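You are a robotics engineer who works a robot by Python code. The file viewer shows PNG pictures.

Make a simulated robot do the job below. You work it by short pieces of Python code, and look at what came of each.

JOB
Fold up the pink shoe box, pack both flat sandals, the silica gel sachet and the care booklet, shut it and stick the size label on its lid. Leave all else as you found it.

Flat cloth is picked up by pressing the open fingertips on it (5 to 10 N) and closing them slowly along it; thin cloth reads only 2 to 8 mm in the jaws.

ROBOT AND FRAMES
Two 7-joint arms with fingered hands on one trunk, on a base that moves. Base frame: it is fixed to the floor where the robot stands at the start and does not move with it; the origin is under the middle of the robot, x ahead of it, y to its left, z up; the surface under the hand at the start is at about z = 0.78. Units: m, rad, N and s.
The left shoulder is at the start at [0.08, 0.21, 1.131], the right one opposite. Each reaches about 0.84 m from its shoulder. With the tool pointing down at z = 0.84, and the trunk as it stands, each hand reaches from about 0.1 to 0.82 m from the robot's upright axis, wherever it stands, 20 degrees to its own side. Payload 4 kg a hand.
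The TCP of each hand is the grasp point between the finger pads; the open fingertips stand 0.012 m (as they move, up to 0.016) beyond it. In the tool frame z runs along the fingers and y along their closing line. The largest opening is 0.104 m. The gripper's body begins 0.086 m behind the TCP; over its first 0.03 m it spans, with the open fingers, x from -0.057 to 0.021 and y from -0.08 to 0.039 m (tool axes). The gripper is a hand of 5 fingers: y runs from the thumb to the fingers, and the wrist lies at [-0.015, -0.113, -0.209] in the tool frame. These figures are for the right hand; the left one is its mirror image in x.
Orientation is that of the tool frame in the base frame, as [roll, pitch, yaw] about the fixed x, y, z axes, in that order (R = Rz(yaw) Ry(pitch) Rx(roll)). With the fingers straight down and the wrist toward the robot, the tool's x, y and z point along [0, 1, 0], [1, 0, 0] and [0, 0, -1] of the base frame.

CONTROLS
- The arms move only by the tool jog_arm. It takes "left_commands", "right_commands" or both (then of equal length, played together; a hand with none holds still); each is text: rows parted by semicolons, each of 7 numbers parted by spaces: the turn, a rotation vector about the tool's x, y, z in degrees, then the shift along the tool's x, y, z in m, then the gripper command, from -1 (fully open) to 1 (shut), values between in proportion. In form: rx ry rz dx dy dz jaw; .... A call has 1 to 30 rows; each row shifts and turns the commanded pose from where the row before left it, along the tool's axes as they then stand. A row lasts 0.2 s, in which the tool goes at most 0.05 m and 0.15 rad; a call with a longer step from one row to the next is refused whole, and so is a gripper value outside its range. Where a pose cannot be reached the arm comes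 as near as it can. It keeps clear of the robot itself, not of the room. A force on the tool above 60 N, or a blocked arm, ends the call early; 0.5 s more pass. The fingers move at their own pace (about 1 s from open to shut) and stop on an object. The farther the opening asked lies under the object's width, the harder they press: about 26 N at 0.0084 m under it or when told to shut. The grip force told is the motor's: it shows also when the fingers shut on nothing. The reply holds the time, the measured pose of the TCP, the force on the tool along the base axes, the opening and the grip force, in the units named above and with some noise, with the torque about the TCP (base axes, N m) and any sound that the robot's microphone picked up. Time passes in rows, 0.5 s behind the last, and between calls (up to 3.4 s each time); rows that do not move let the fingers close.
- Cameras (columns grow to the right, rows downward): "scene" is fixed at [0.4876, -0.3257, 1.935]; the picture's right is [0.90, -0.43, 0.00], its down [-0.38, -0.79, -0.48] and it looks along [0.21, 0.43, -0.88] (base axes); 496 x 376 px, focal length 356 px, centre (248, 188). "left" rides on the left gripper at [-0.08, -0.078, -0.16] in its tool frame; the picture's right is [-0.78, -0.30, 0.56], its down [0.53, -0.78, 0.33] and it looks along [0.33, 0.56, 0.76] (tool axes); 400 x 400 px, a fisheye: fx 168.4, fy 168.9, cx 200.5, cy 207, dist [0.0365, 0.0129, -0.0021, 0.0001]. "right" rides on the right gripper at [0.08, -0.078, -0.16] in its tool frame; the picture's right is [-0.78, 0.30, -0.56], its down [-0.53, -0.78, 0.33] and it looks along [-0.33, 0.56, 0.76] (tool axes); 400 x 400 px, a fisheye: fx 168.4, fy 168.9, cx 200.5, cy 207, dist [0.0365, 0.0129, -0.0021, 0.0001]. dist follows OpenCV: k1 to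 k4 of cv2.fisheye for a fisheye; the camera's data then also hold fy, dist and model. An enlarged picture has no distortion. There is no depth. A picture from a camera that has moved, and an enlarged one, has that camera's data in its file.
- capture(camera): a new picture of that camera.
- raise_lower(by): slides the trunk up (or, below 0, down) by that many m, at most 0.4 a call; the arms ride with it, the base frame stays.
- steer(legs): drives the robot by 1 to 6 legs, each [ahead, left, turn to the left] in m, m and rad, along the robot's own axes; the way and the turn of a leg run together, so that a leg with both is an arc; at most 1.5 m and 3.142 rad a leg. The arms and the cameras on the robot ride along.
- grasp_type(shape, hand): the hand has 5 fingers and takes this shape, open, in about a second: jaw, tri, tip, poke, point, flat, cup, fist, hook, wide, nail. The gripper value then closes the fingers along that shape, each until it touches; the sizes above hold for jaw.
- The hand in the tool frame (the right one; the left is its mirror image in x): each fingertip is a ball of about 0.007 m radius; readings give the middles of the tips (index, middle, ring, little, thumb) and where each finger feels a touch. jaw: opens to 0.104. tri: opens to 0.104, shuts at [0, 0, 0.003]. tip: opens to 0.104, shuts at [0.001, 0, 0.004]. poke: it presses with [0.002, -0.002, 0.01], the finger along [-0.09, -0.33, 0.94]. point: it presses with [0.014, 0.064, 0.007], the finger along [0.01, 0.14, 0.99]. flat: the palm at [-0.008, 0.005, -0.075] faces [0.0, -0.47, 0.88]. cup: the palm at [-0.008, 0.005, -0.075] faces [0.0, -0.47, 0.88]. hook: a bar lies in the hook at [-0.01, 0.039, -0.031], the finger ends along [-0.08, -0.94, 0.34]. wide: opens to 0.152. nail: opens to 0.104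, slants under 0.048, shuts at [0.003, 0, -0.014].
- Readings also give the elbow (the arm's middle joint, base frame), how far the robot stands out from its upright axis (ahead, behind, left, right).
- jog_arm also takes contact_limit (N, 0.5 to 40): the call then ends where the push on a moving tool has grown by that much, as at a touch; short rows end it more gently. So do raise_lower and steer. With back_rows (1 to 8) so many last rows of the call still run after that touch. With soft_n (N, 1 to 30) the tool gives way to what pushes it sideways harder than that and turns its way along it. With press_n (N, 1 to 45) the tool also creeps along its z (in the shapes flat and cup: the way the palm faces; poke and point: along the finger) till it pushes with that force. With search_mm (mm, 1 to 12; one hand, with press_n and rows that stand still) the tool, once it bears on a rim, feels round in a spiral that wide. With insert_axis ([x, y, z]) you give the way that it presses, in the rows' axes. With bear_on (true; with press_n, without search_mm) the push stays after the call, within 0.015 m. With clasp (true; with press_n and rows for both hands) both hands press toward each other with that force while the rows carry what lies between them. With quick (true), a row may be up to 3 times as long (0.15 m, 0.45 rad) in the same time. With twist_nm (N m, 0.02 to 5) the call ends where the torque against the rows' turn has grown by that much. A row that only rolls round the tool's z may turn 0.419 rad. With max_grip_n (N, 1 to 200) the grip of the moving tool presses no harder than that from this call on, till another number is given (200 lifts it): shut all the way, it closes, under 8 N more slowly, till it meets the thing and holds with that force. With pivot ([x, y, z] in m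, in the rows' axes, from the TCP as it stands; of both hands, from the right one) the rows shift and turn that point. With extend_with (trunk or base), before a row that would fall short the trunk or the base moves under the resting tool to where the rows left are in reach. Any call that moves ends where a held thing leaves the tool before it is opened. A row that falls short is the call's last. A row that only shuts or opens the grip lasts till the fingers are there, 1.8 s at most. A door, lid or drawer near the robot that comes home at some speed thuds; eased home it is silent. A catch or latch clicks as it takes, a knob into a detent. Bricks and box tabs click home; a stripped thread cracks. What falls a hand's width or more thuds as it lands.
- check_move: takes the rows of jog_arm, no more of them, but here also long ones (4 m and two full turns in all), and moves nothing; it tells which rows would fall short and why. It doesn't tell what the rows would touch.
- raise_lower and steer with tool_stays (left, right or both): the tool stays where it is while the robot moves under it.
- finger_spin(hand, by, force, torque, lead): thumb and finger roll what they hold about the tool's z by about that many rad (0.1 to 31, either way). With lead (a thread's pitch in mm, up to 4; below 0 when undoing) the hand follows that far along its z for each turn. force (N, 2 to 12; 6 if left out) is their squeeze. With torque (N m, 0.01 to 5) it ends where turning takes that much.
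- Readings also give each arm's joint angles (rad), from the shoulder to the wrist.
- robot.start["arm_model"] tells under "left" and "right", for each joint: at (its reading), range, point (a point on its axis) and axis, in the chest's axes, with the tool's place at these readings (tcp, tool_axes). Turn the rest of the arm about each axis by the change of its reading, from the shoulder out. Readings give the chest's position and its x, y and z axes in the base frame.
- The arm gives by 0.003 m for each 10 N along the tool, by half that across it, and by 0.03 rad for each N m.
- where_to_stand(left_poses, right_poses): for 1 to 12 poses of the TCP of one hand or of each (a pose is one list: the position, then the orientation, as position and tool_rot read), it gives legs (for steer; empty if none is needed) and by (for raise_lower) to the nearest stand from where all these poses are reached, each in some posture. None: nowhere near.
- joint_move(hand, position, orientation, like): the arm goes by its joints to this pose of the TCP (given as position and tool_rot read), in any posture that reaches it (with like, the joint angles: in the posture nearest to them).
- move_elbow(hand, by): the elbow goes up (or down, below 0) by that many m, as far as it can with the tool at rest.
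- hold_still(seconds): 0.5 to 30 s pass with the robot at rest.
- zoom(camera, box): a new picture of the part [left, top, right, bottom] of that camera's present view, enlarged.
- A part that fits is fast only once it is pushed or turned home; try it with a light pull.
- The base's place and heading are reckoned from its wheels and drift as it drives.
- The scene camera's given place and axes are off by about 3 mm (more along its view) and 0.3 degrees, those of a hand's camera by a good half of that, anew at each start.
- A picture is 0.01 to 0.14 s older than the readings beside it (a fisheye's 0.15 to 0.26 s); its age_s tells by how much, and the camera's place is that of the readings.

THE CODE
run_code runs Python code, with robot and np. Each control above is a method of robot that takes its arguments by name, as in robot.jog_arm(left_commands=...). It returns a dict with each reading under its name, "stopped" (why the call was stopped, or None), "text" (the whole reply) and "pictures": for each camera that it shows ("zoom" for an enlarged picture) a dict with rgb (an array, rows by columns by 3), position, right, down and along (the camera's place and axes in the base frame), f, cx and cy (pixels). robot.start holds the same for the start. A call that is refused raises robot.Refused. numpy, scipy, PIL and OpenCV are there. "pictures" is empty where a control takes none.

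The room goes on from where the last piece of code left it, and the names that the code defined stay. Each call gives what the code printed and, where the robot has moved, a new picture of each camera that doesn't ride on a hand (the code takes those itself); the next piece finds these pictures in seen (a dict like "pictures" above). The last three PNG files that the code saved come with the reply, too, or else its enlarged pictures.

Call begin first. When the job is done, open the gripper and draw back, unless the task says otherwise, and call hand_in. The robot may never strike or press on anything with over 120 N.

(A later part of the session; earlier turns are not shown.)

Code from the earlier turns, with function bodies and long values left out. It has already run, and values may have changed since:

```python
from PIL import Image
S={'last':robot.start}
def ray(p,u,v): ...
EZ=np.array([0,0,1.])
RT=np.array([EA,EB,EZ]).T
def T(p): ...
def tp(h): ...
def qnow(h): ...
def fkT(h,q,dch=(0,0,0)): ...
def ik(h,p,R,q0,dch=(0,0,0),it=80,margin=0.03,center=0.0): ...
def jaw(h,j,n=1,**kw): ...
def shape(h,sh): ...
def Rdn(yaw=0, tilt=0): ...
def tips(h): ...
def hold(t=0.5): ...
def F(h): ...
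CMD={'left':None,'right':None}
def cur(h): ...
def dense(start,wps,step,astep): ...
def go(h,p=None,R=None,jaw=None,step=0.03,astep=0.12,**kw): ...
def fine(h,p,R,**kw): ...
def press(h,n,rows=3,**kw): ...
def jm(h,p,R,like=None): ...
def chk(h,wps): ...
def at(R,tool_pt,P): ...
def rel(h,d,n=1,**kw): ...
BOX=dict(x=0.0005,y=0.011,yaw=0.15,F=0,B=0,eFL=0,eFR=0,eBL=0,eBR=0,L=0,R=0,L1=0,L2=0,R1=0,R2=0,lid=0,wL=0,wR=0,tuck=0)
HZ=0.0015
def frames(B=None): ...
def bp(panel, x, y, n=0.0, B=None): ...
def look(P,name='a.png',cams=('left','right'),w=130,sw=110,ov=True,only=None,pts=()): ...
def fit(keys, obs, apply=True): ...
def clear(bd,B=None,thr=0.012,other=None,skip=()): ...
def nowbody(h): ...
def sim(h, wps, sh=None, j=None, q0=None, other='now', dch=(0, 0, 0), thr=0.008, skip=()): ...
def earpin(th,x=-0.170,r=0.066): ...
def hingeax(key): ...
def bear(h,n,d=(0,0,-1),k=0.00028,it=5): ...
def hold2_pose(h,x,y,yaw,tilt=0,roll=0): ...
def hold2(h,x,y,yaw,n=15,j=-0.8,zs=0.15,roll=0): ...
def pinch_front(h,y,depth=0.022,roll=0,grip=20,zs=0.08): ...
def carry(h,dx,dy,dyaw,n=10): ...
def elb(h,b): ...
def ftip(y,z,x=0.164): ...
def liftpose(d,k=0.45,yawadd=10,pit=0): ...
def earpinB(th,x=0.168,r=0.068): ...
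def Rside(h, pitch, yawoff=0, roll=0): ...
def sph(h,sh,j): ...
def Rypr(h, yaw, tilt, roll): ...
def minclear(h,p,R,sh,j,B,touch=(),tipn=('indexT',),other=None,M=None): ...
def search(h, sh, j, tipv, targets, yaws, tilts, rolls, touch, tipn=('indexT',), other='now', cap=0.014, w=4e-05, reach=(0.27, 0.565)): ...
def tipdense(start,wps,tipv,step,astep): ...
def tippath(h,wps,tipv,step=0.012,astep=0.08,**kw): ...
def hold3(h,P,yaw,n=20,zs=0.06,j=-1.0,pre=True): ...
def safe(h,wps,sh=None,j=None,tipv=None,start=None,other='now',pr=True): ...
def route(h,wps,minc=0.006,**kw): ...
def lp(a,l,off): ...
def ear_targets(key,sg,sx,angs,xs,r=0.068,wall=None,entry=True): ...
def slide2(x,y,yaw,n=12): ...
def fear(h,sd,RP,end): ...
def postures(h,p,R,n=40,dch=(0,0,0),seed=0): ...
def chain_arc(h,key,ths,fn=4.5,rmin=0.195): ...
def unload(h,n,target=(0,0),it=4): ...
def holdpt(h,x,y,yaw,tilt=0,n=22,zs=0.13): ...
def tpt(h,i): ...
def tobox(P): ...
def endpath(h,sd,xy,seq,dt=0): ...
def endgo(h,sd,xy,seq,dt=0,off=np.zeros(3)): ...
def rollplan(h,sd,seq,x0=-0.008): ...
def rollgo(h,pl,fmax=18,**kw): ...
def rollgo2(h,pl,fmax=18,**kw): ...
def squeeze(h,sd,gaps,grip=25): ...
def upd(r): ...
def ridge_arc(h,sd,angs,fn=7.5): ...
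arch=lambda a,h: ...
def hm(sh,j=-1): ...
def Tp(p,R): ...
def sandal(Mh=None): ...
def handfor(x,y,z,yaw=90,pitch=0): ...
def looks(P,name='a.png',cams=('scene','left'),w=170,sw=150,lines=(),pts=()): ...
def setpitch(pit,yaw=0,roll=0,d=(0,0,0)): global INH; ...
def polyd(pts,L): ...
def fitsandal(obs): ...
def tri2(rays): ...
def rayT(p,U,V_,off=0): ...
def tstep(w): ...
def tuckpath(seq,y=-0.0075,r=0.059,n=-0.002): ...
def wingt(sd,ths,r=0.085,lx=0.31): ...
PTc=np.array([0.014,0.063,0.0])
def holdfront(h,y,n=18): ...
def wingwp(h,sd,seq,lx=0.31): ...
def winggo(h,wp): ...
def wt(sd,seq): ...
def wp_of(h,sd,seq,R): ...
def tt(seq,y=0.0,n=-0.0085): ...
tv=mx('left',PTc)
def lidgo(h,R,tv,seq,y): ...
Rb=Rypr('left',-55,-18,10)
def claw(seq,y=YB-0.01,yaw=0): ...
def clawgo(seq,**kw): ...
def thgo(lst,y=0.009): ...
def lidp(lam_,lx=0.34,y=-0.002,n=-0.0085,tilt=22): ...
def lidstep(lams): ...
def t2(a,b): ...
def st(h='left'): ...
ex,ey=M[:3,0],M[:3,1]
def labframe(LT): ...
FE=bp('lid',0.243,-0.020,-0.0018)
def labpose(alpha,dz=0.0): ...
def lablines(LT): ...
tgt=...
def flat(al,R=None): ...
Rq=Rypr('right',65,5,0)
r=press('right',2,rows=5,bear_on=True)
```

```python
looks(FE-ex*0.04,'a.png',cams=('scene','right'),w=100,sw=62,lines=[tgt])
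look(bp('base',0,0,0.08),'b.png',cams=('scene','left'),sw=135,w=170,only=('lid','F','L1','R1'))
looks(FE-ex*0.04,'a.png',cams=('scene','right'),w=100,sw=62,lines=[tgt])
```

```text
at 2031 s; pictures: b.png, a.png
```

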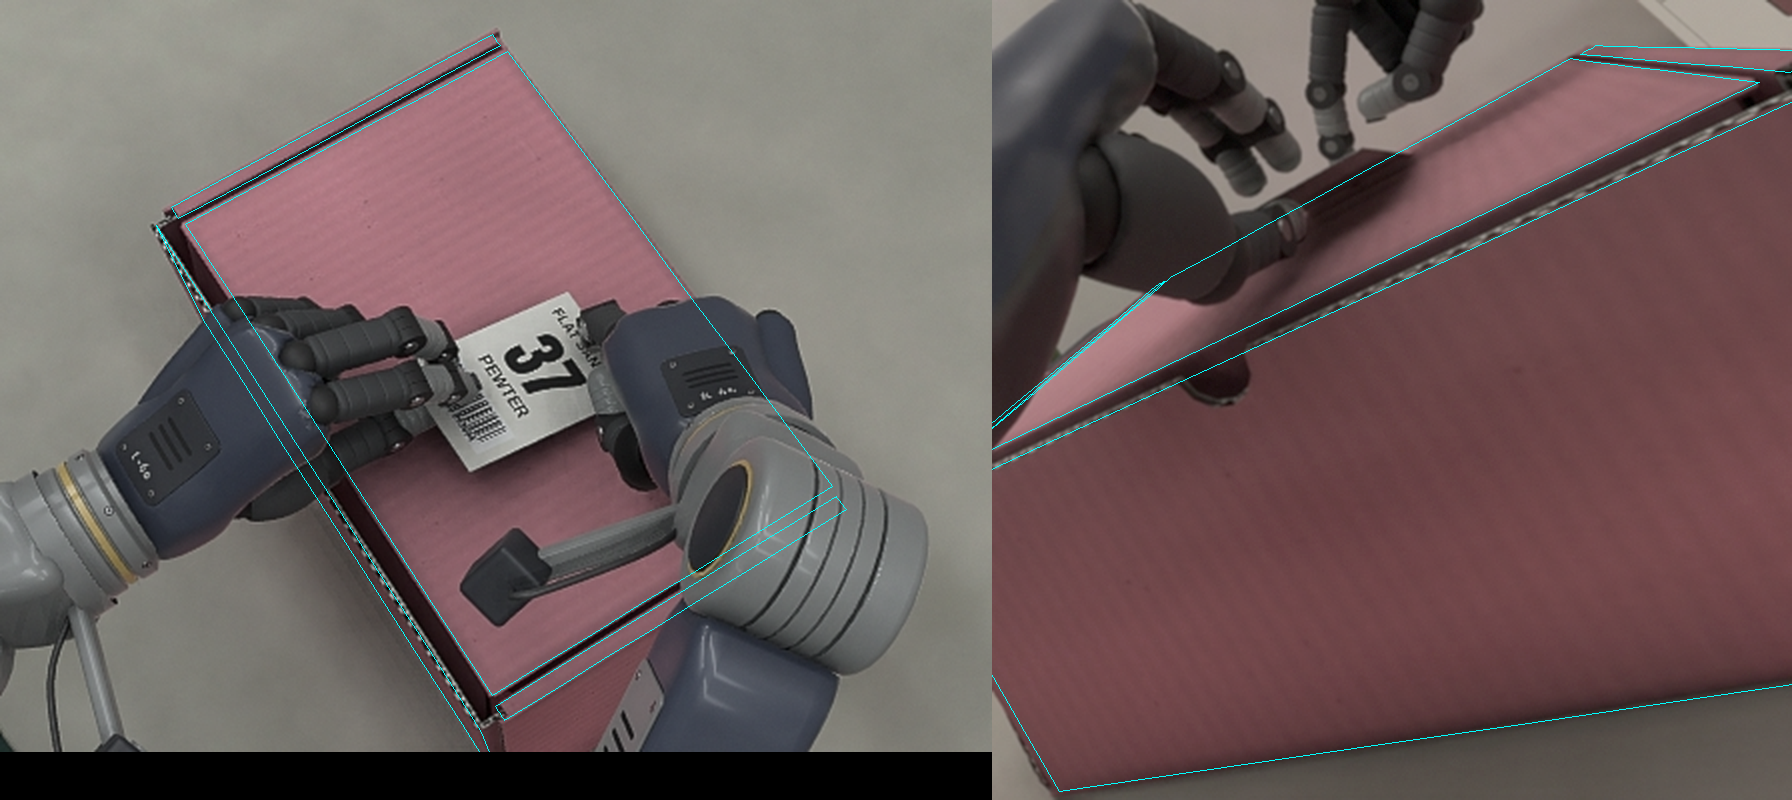

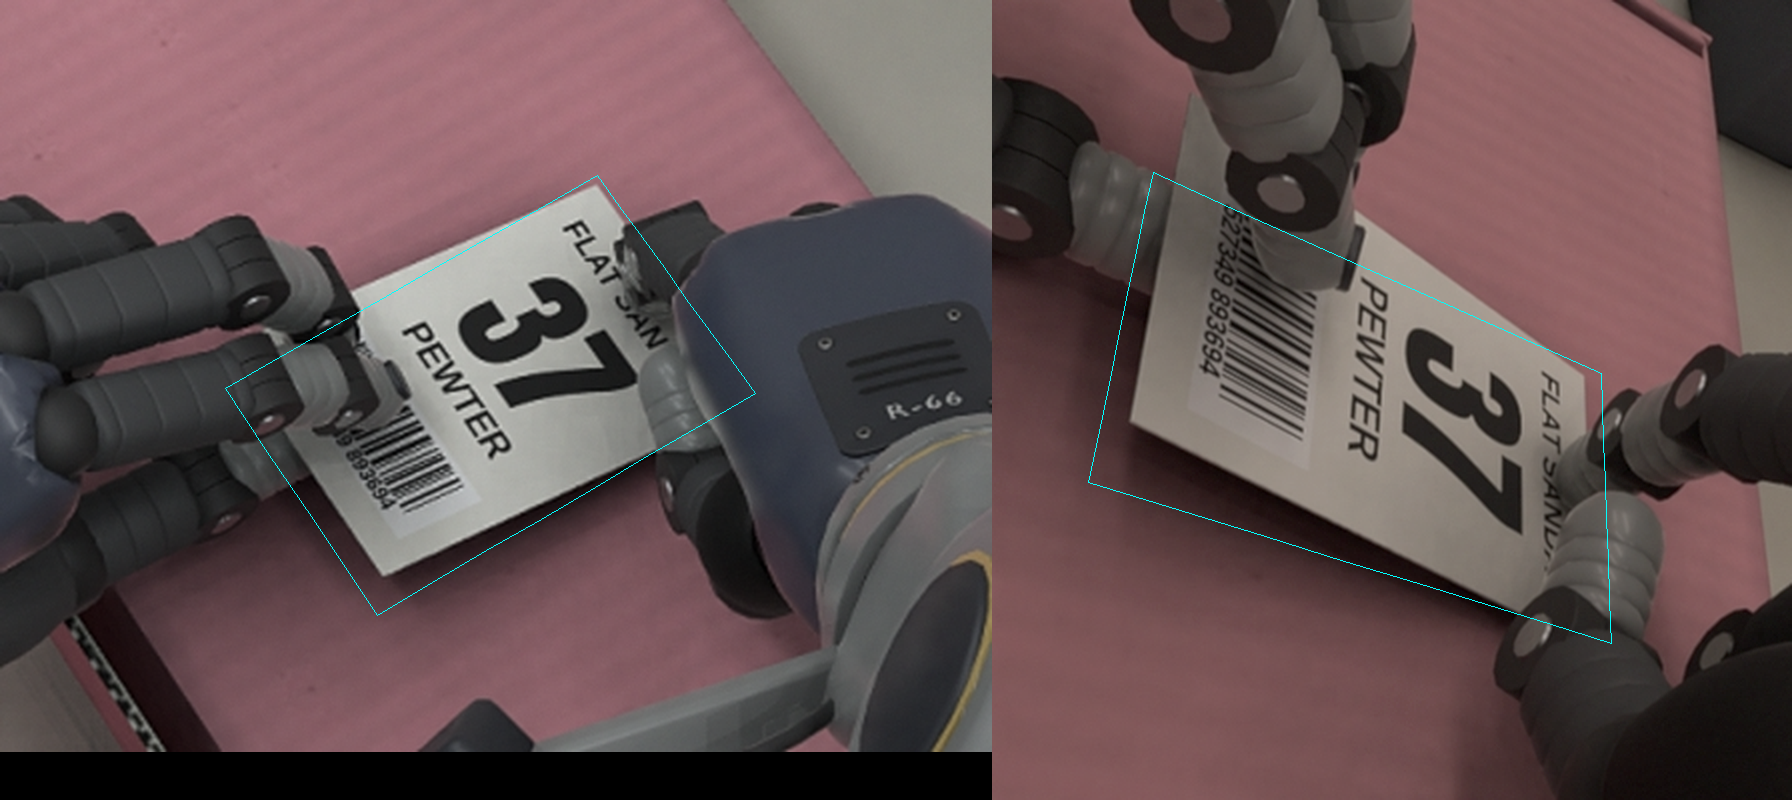

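```python
rel('left',-ex*0.02,10); hold(0.5); st('left'); st('right'); print(tobox(tips('right')[0]))
looks(FE-ex*0.04,'b.png',cams=('left',),w=70,sw=62,lines=[tgt])
looks(FE-ex*0.04,'a.png',cams=('scene','right'),w=100,sw=62,lines=[tgt])
```

```text
[-0.1 -0.3  0.5] [-0.01 -0.03  0.02] 0.0083 0.0 [-0.0366  0.0114  0.1356] []
[-0.5 -1.   1.5] [ 0.15 -0.02 -0.01] 0.0001 0.0 [ 0.0438 -0.068   0.1109] [[0.014, 0.062, 0.006], None, None, None, None]
[ 0.0393 -0.0216  0.1165]
at 2034 s; pictures: scene, b.png, a.png
```

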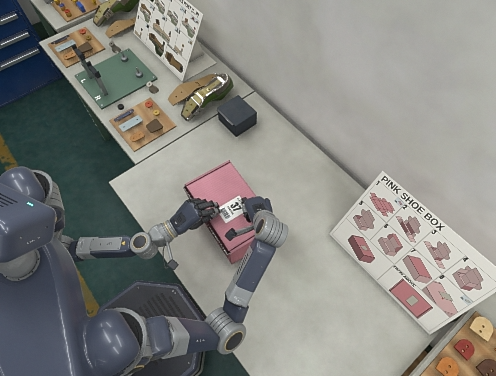

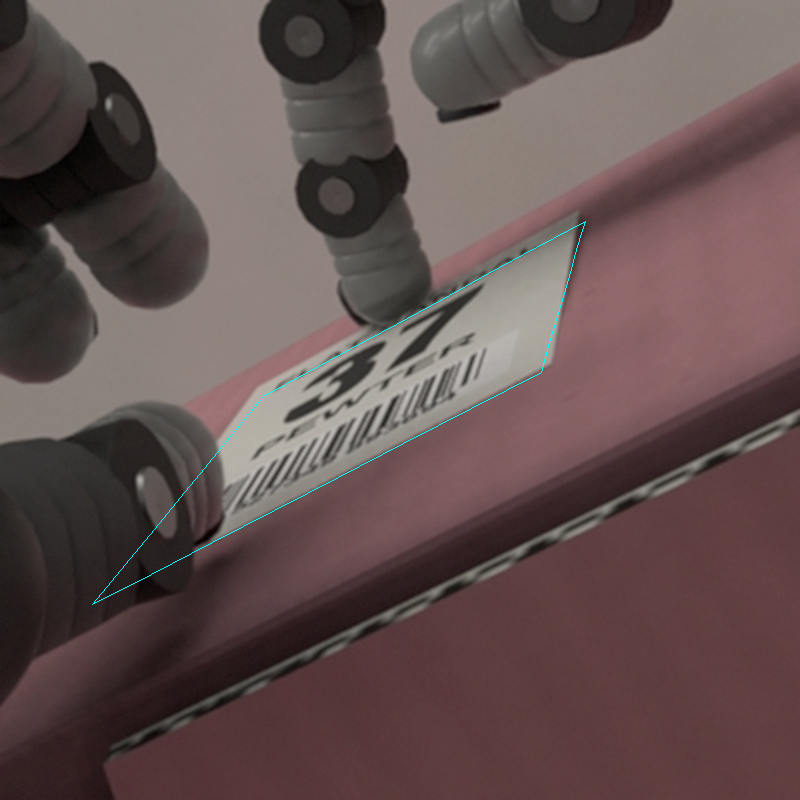

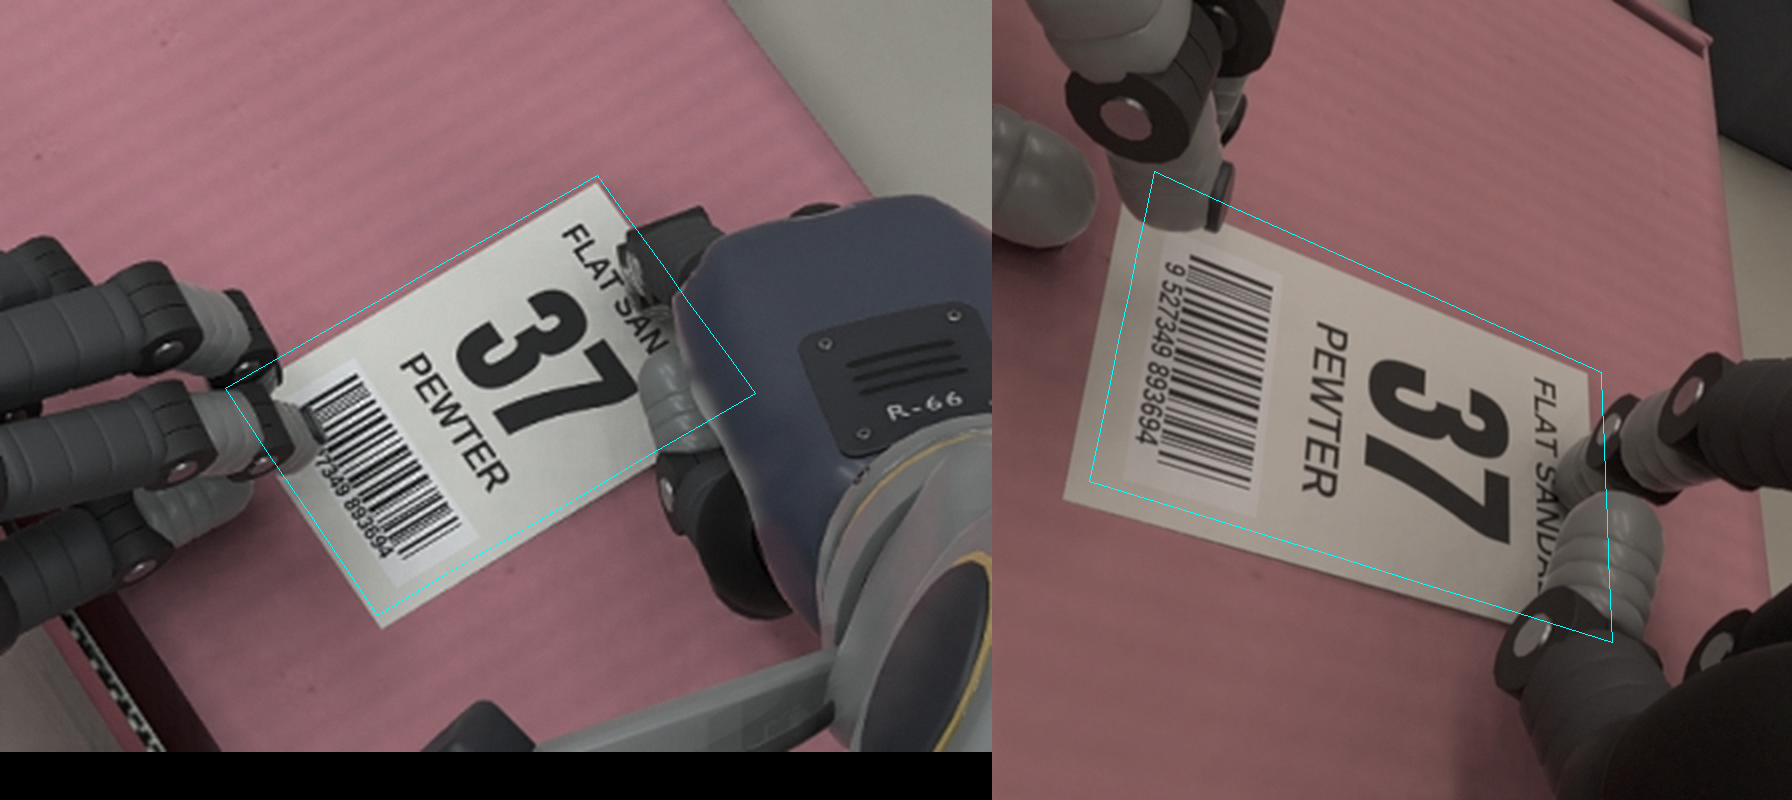

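```python
r=press('right',4,rows=6); st('right'); print(tobox(tips('right')[0]))
rel('left',-ex*0.02+EZ*0.02,3); rel('left',ey*0.10+EZ*0.02,5)
rel('right',EZ*0.012,3)
def overlab(x,y,z=0.124):
    P=bp('base',x,y); P[2]=z; return at(Rq,PTc,P)
fine('right',overlab(0.0,-0.022,0.122),Rq,step=0.012)
for n in (3,6,10):
    r=press('right',n,rows=10); print(n,tobox(tips('right')[0]),end=' '); st('right')
looks(FE-ex*0.06,'a.png',cams=('left','right'),w=150,sw=62)
```

```text
[-1.3  0.2  2.4] [ 0.19 -0.03  0.03] 0.096 0.1 [ 0.0438 -0.0676  0.1121] [[0.013, 0.062, 0.005], None, None, None, None]
[ 0.0399 -0.0215  0.1168]
3 [ 0.0007 -0.0198  0.1132] [-0.2 -0.5  2. ] [ 0.08 -0.04  0.  ] 0.0 0.0 [ 0.0054 -0.063   0.1081] [[0.013, 0.062, 0.006], None, None, None, None]
6 [ 0.0016 -0.0196  0.1105] [ 0.8 -1.7  5.8] [ 0.34 -0.02  0.  ] 0.0 0.1 [ 0.0064 -0.0628  0.1048] [[0.013, 0.063, 0.006], None, None, None, None]
10 [ 0.0006 -0.019   0.1112] [-2.  -3.2  9.7] [0.69 0.   0.09] 0.0 0.1 [ 0.0057 -0.0621  0.1046] [[0.012, 0.065, 0.005], None, None, None, None]
at 2050 s; pictures: scene, a.png
```

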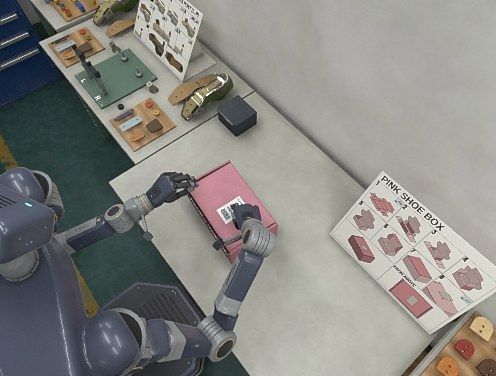

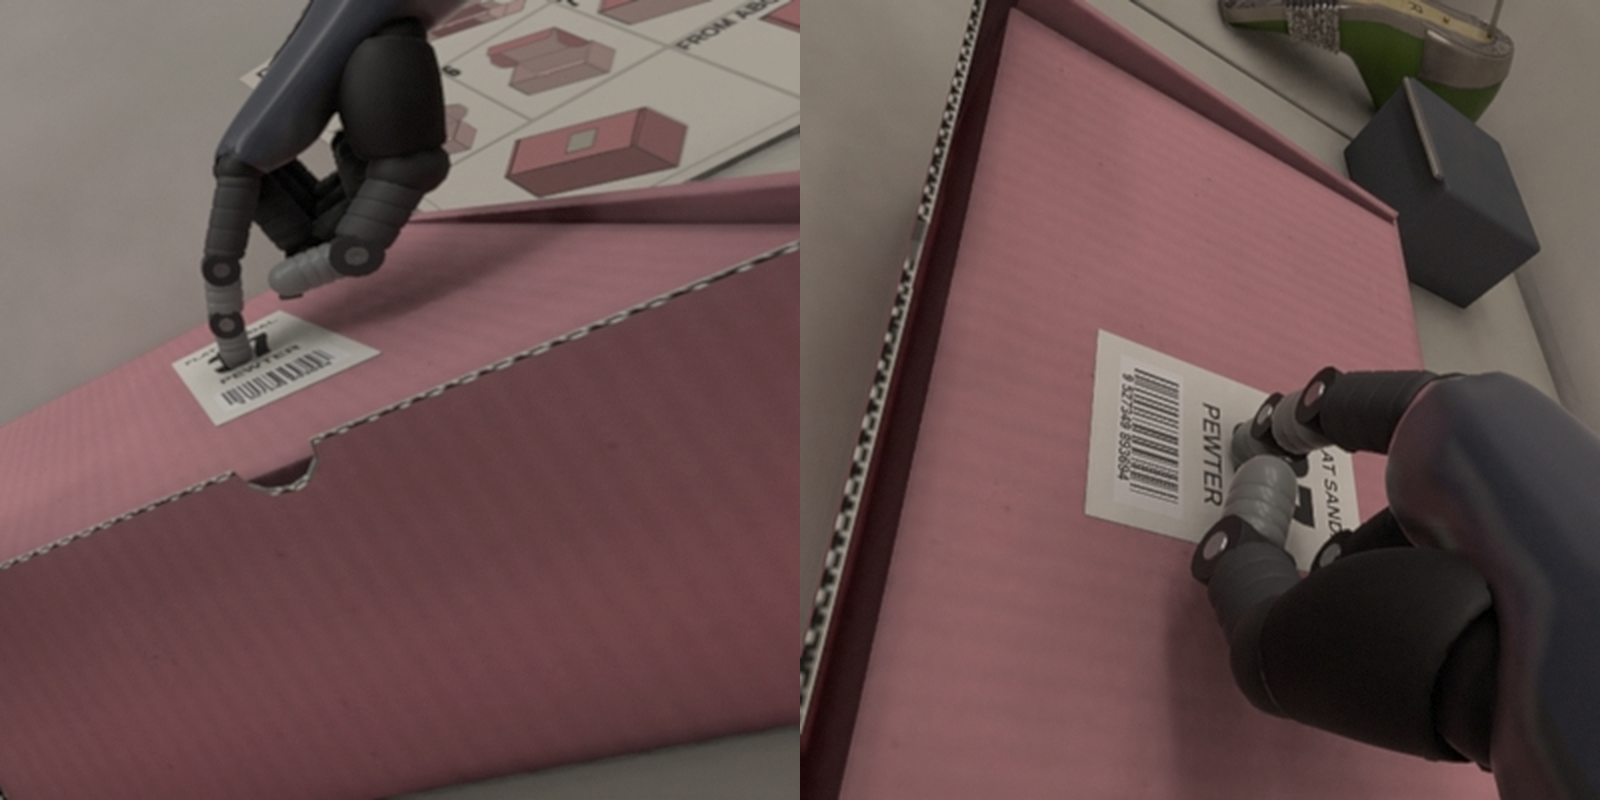

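```python
rel('right',EZ*0.012,3)
Rq=Rypr('right',65,-7,0)
pts=[(-0.034,-0.003),(-0.034,-0.022),(-0.034,-0.041),(0,-0.041),(0.032,-0.041),(0.032,-0.022),(0.032,-0.003),(0,-0.003),(-0.001,-0.022)]
zl=lambda x:0.1115+x*0.06
print(chk('right',[(overlab(x,y,zl(x)+0.006),Rq) for x,y in pts])); safe('right',[(overlab(x,y,0.126),Rq) for x,y in pts])
for x,y in pts:
    go('right',overlab(x,y,0.124),Rq,step=0.015); go('right',overlab(x,y,zl(x)+0.003),Rq,step=0.006)
    r=press('right',10,rows=9); hold(0.5); print((x,y),tobox(tips('right')[0]),F('right').round(1),r['stopped'])
    rel('right',EZ*0.012,3)
rel('right',EZ*0.05-ey*0.04,4)
looks(FE-ex*0.06,'a.png',cams=('left','right'),w=170,sw=62)
```

```text
every row is in reach
clear: ['2 lid/indexT', '8 lid/indexT', '8 lid/indexT', '8 lid/indexT', '8 lid/indexT', '8 lid/indexT', '8 lid/indexT', '8 lid/indexT', '8 lid/indexT']
(-0.034, -0.003) [-0.0329 -0.0038  0.1099] [-1.3 -3.   9.9] None
(-0.034, -0.022) [-0.0346 -0.0236  0.1094] [-1.4 -3.1  9.5] None
(-0.034, -0.041) [-0.0333 -0.0401  0.1097] [-0.8 -2.2  9.2] None
(0, -0.041) [ 0.0019 -0.0415  0.1117] [-0.9 -2.7 10. ] None
(0.032, -0.041) [ 0.0311 -0.0416  0.1135] [-0.8 -2.2 10.9] None
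(0.032, -0.022) [ 0.0343 -0.0229  0.1131] [-2.6 -1.5  8.7] None
(0.032, -0.003) [ 0.0346 -0.0018  0.1142] [-2.1 -1.9  8.9] None
(0, -0.003) [ 0.0002 -0.0026  0.1121] [-1.1 -2.1  9.8] None
(-0.001, -0.022) [ 0.0012 -0.0236  0.1115] [-2.6 -3.   9.8] None
at 2099 s; pictures: scene, a.png
```

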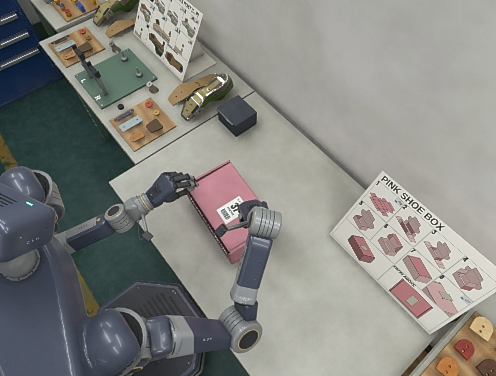

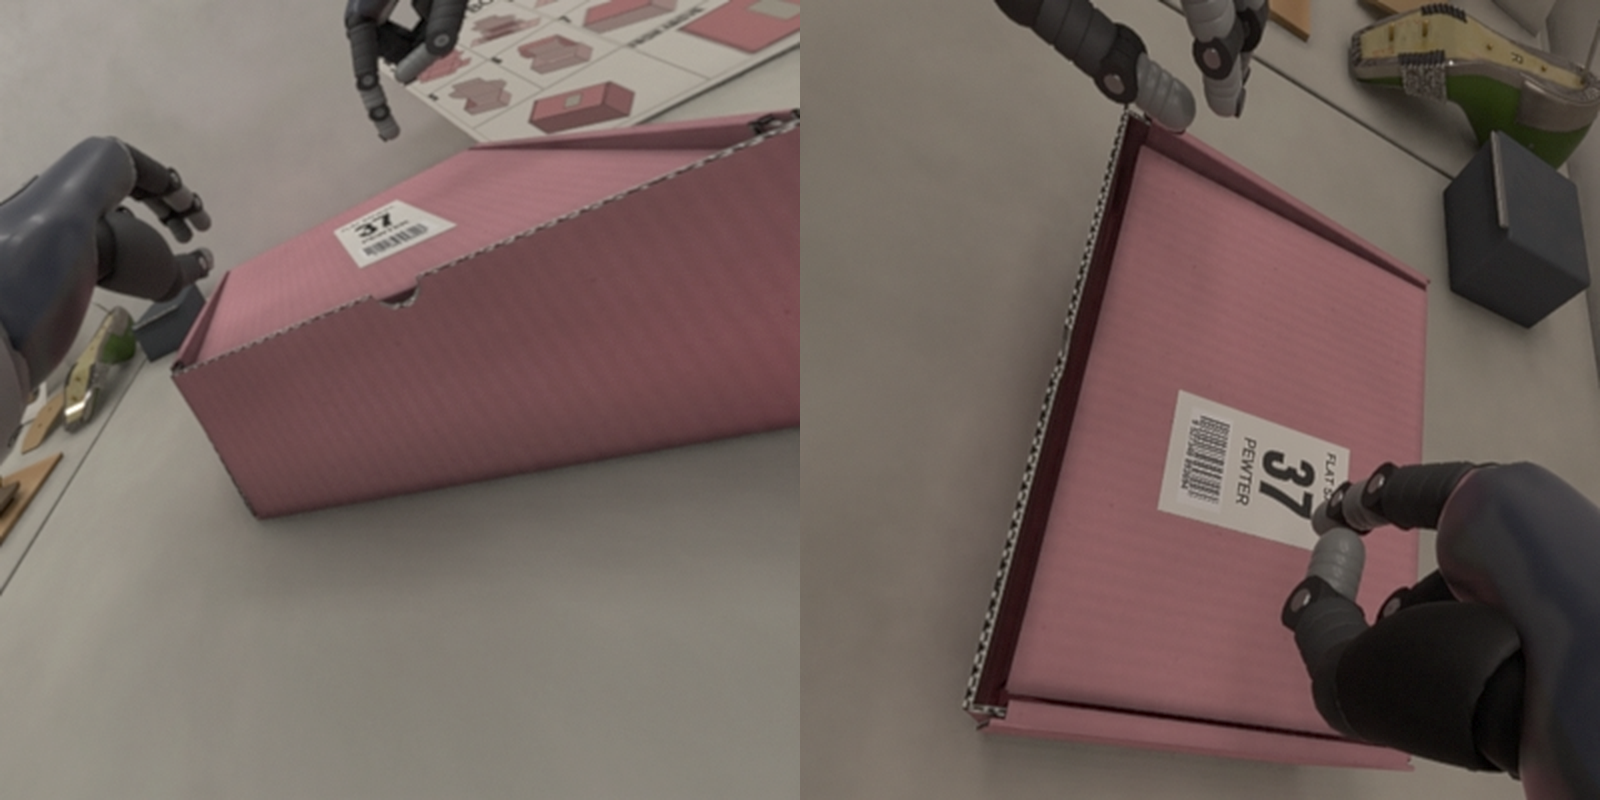

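```python
p,R=tp('right'); R2=Rdn(15,20)
route('right',[(p+[-0.02,-0.08,0.03],Rypr('right',40,8,0)),(np.array([0.0,-0.24,0.22]),R2)])
BOX.update(lid=93)
looks(bp('F',-0.197,0),'b.png',cams=('left',),w=60)
pN=S['pics']['left']
look(bp('base',0,0,0.08),'a.png',cams=('scene','left'),sw=135,w=190,ov=False)
```

```text
clear: ['56 lid/indexT', '103 R1/indexT']
at 2102 s; pictures: scene, b.png, a.png
```

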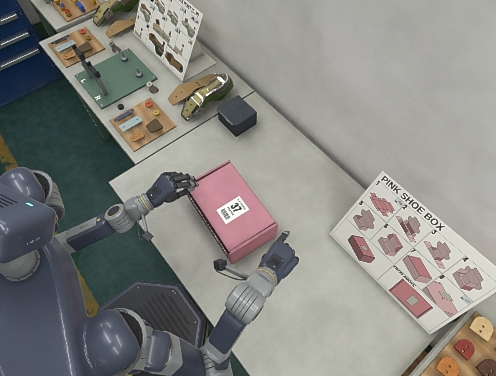

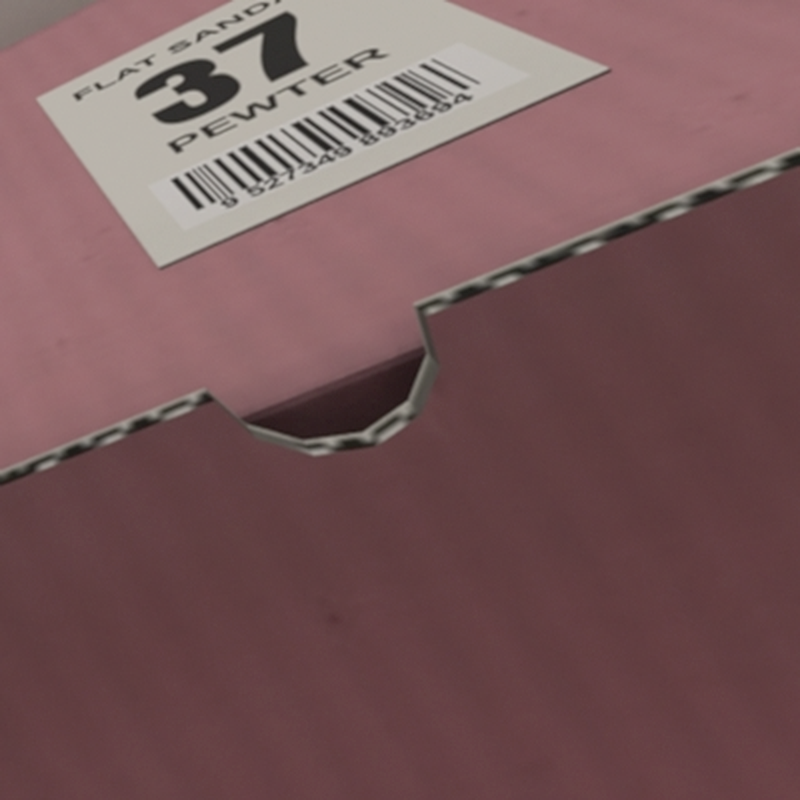

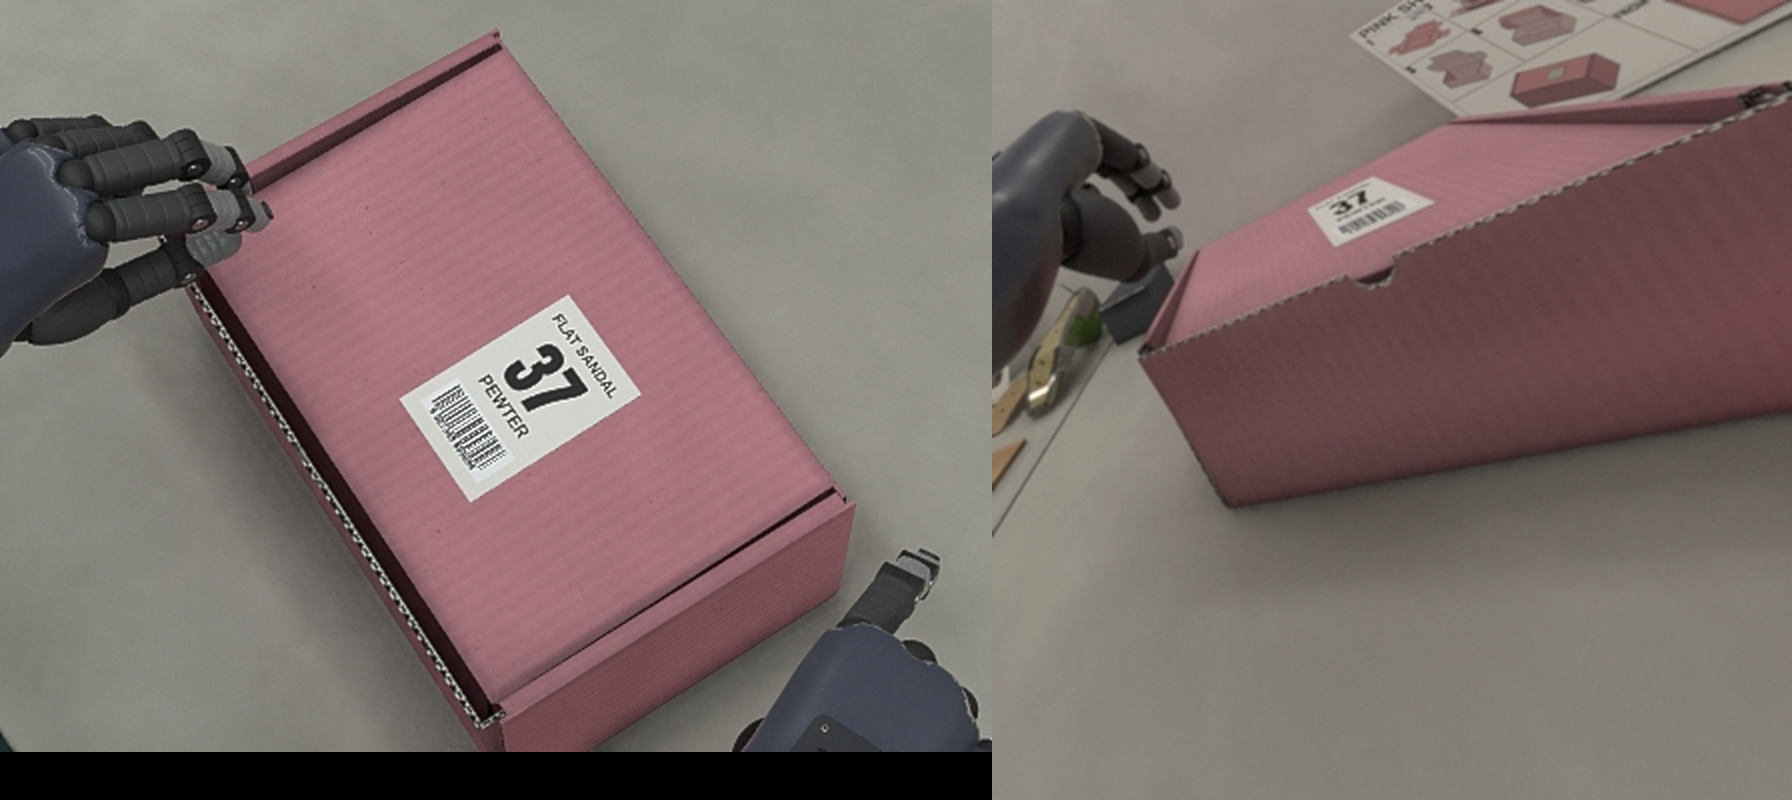

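```python
fit(['x','y','yaw','B','lid','F'],[('scene','lid',0.1985,0.135,508,50),('scene','lid',0.1985,-0.135,835,484),('scene','lid',0.3725,-0.135,490,699),('scene','F',-0.197,-0.143,482,722),('scene','L',0.0895,0.256,498,31),('scene','R',0.0895,-0.256,853,502),('scene','R',0.0895,-0.148,837,594),('left','F',-0.197,0.143,1141,355),('left','F',-0.0895,0.143,1230,504),('left','lid',0.1985,-0.135,1452,124)])
M=frames()['base']; ex,ey=M[:3,0],M[:3,1]
def onpanel(p,u,v,panel,n=-0.0018):
    c,d=ray(p,u/2,v/2); c=T(c); d=RT.T@d; Mp=frames()[panel]; cl=Mp[:3,:3].T@(c-Mp[:3,3]); dl=Mp[:3,:3].T@d; return (cl+dl*(HZ+n-cl[2])/dl[2])[:2]
L0=np.array([onpanel(S['pics']['scene'],u,v,'lid') for u,v in ((568,295),(641,394),(471,502),(400,398))]); print(L0,L0.mean(0))
print([onpanel(pN,u,v,'F',-0.0015).round(4) for u,v in ((206,402),(250,436),(315,455),(378,445),(420,412),(437,366),(425,313))])
```

```text
{'x': np.float64(0.0229), 'y': np.float64(0.0202), 'yaw': np.float64(-6.3857), 'B': np.float64(91.3692), 'lid': np.float64(90.8414), 'F': np.float64(86.3935)} resid [-0. -1. -3.  1.  2. -1.  0. -0.  2. -2. -0.  1.  0.  0. -0.  1.  2.  1. -2. -2.]
[[ 0.2451  0.007 ]
 [ 0.2444 -0.0528]
 [ 0.3341 -0.0548]
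 [ 0.3347  0.0054]] [ 0.2896 -0.0238]
[array([-0.1966,  0.0123]), array([-0.1914,  0.0104]), array([-0.187 ,  0.0059]), array([-0.1856,  0.0001]), array([-0.1874, -0.0052]), array([-0.1912, -0.0089]), array([-0.1969, -0.0108])]
at 2102 s; pictures: none, as the robot has not moved
```

```python
BOX.update(B=90.8,lid=92.0,x=0.0225)
rel('left',EZ*0.06+ey*0.04,4)
r=upd(robot.raise_lower(by=0.10,tool_stays='both')); CMD['left']=CMD['right']=None
shape('left','point')
Pb=bp('B',0.0895+0.094,-0.005,-0.0088); pb=at(Rb,tv,Pb)
R1=Rypr('left',-30,15,5)
w=[(at(R1,tv,bp('base',0.05,0.14)+EZ*0.22),R1),(pb+EZ*0.08+ex*0.012,Rb),(pb+ex*0.01+EZ*0.02,Rb)]
sim('left',w+[(pb,Rb)],thr=0.012); print(chk('left',dense(cur('left'),w+[(pb,Rb)],0.04,0.15))); safe('left',w)
```

```text
[0.042 0.196 0.204]  q [-1.8 -1.1  1.5  1.8  1.3 -0.6 -0.1] UNREACH 0.021 0.09 []
[0.107 0.061 0.193]  q [-1.8 -1.1  1.4  1.9  1.2 -0.6 -0.2] UNREACH 0.158 0.71 []
[0.105 0.061 0.133]  q [-1.8 -1.1  1.3  1.9  1.3 -0.5 -0.2] UNREACH 0.163 0.68 []
[0.095 0.062 0.113]  q [-1.8 -1.1  1.3  1.8  1.5 -0.5 -0.5] UNREACH 0.160 0.65 ['B/indexT 2', 'lid/indexT 6']
every row is in reach
clear: ['105 L1/indexT', '61 B/indexT', '13 lid/indexT']
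at 2107 s; pictures: scene
```

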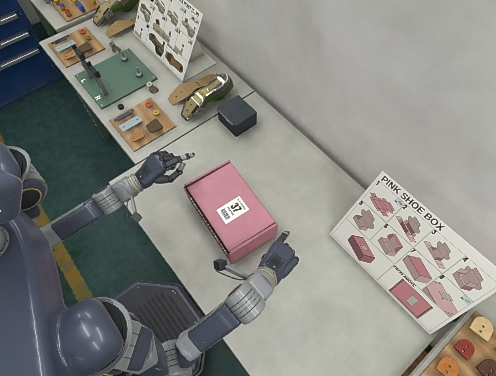

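```python
print(qnow('left').round(2),T(S['last']['left_elbow']))
for ww in w:
    route('left',[ww],step=0.02,astep=0.08); print(qnow('left').round(2),T(S['last']['left_elbow']),F('left').round(1),clear(nowbody('left'),BOX,0.03,nowbody('right')))
fine('left',pb+ex*0.004,Rb,step=0.008); print(tobox(tips('left')[0]),F('left'),S['last'].get('left_touch'))
look(Pb,'a.png',cams=('scene','left'),w=110,sw=80,only=('B','lid'))
```

```text
[ 0.06 -0.49 -0.12  2.11 -0.84  0.12  0.81] [-0.5802  0.2068  0.2067]
clear: ['105 L1/indexT']
[-0.09  0.49  0.45  1.75  0.52 -1.61 -0.7 ] [-0.2944  0.1967  0.186 ] [ 0.   0.5 -0.3] []
clear: ['61 B/indexT']
[-0.21  1.13  0.12  0.74  0.23 -1.73 -0.67] [-0.1627  0.1604  0.3164] [0.4 1.1 0.3] []
clear: ['13 lid/indexT']
[-0.21  1.05  0.12  0.69  0.24 -1.61 -0.71] [-0.1732  0.1659  0.2948] [ 0.9  0.6 -0.2] ['B/indexT 12', 'lid/indexT 12']
[ 0.103  -0.0054  0.0948] [0.2208 0.8725 0.    ] None
at 2120 s; pictures: scene, a.png
```

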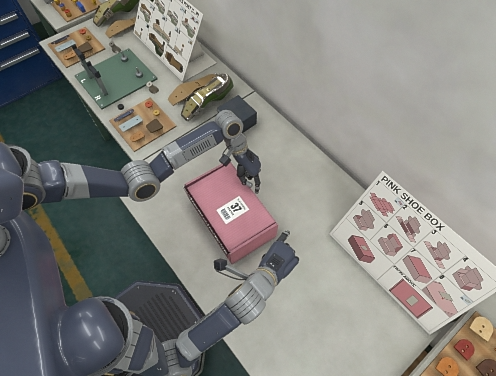

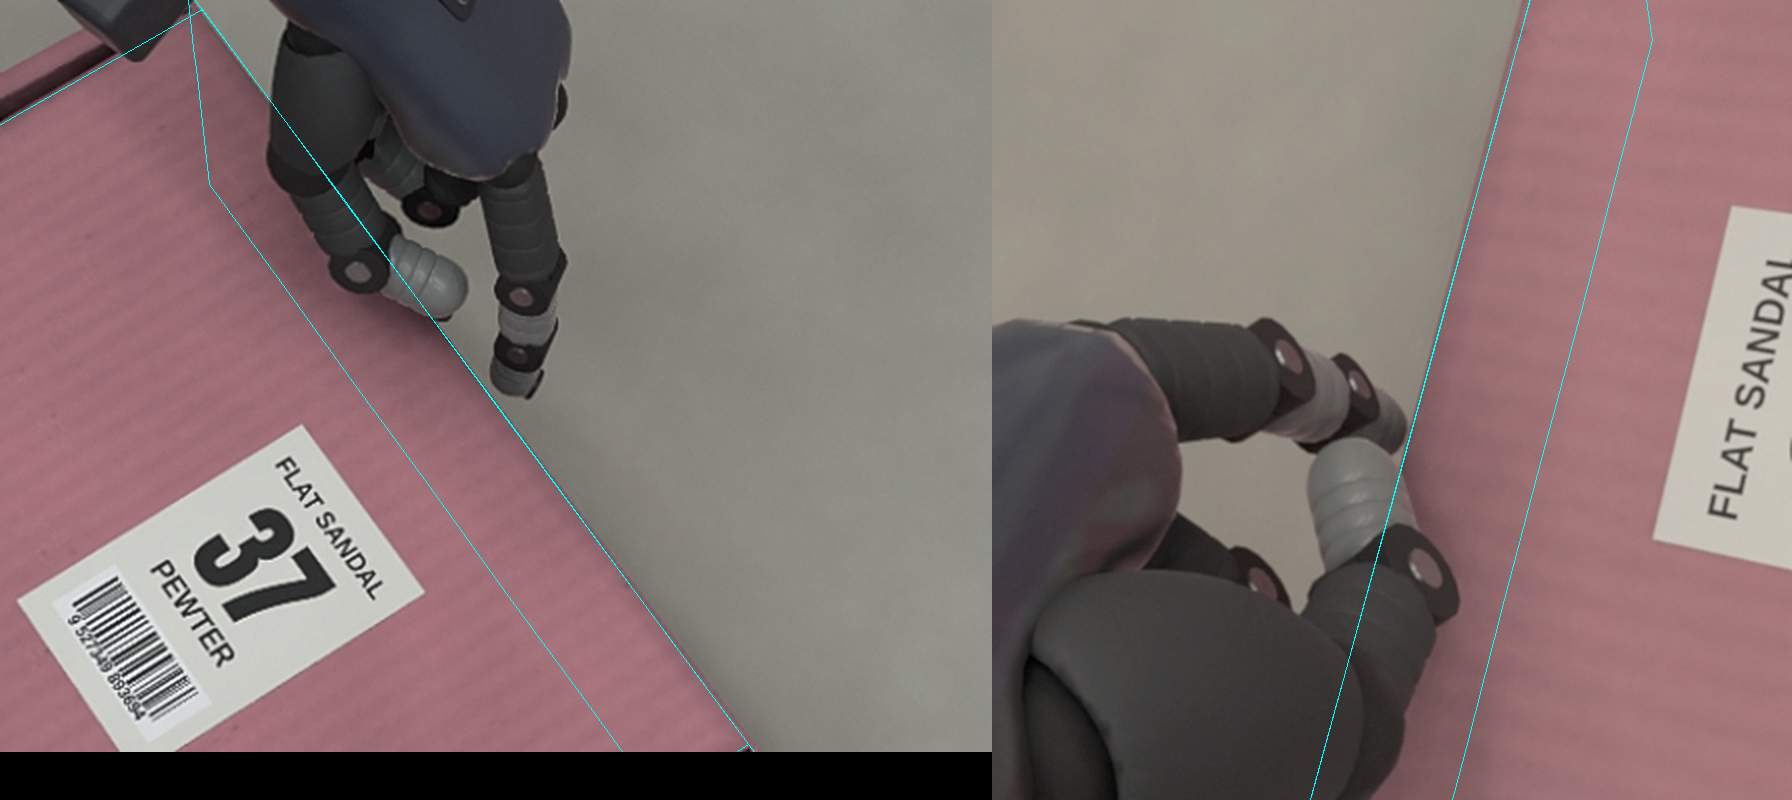

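```python
elb('left',0.04); print(tobox(tips('left')[0]))
```

```text
left elbow [-0.1826  0.0911  0.3171] [-0.44  1.12  0.88  0.69 -0.4  -1.55 -0.96]
[ 0.1017 -0.004   0.094 ]
at 2121 s; pictures: scene
```

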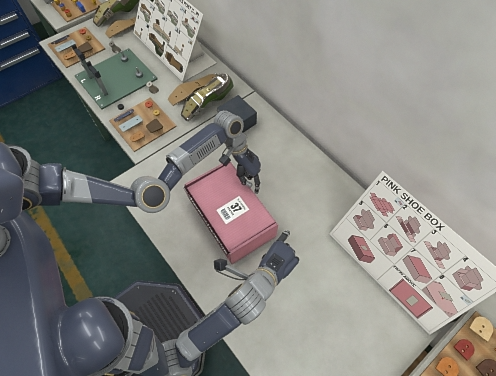

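```python
route('left',[(pb+ex*0.012+EZ*0.02,Rb),(pb+ex*0.0+EZ*0.11,Rb)],minc=0.003)
p,R=tp('left'); q,_,_=ik('left',p,R,np.array([0.25,1.25,-1.1,0.75,1.4,-1.45,-0.45]),(0,0,0),it=40); print(q.round(2),qnow('left').round(2))
qa=qnow('left'); print([np.round(fkT('left',qa+(q-qa)*t)[0],3).tolist() for t in (0,0.25,0.5,0.75,1)])
r=jm('left',p,R,like=q); print(r['stopped'],qnow('left').round(2),T(S['last']['left_elbow']))
route('left',[(pb+ex*0.01+EZ*0.02,Rb)]); fine('left',pb+ex*0.001,Rb,step=0.008); print(tobox(tips('left')[0]),F('left'),S['last'].get('left_touch'),T(S['last']['left_elbow']))
```

```text
clear: ['11 B/indexT', '19 lid/indexT']
[ 0.21  1.36 -1.11  0.83  1.37 -1.49 -0.34] [-0.48  1.26  0.85  0.85 -0.46 -1.8  -0.93]
[[0.091, 0.059, 0.223], [0.146, 0.054, 0.297], [0.156, 0.037, 0.324], [0.135, 0.033, 0.292], [0.093, 0.062, 0.221]]
None [ 0.21  1.37 -1.16  0.84  1.41 -1.48 -0.32] [-0.138   0.2951  0.3902]
clear: ['13 lid/indexT']
[ 0.0987 -0.0069  0.0962] [0.6553 0.1436 0.5   ] None [-0.1486  0.284   0.3489]
at 2131 s; pictures: scene
```

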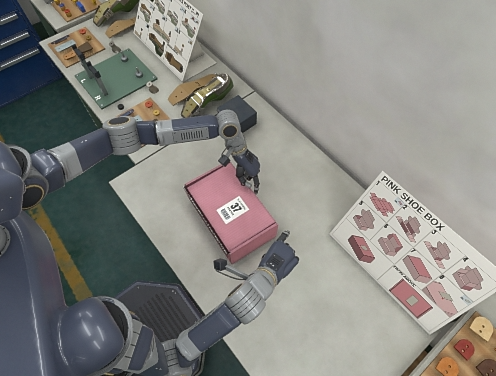

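```python
Rq=Rypr('right',25,12,0)
w=[(overlab(-0.03,-0.09,0.19),Rq),(overlab(-0.02,-0.03,0.14),Rq)]
print(chk('right',dense(cur('right'),w+[(overlab(-0.02,-0.03,0.112),Rq)],0.03,0.12))); route('right',w)
print(qnow('right').round(2),T(S['last']['right_elbow']),clear(nowbody('right'),BOX,0.03,nowbody('left')))
fine('right',overlab(-0.02,-0.03,0.115),Rq,step=0.008)
press('right',3,rows=8); print(tobox(tips('right')[0])); st('right')
looks(FE-ex*0.02,'a.png',cams=('left',),w=110); A0=np.array(Image.open('a.png'))
p,R=tp('right'); dl=R.T@(ex*0.001)
for i in range(2):
    r=upd(robot.jog_arm(right_commands=';'.join(['0 0 0 %.5f %.5f %.5f -1'%tuple(dl)]*6),press_n=3)); CMD['right']=None; print(tobox(tips('right')[0]),F('right').round(1),F('left').round(1))
looks(FE-ex*0.02,'a.png',cams=('left',),w=110); A1=np.array(Image.open('a.png'))
Image.fromarray(np.hstack([A0,A1])).save('a.png')
```

```text
every row is in reach
clear: ['79 lid/indexT', '28 lid/indexT']
[ 0.55  0.   -0.88  2.02  0.07 -1.17 -0.09] [-0.436  -0.2095  0.1552] ['lid/indexT 28']
[-0.0187 -0.0284  0.1095]
[-0.1  0.   1.9] [ 0.09 -0.1   0.04] 0.0959 0.1 [-0.049  -0.0445  0.0961] [[0.014, 0.062, 0.005], None, None, None, None]
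[-0.015  -0.0279  0.1113] [-1.7  0.2  2. ] [-0.7  0.4 -0.1]
[-0.0075 -0.0299  0.1116] [-0.8 -0.1  3.5] [ 0.1 -0.7  0.3]
at 2142 s; pictures: scene, a.png
```

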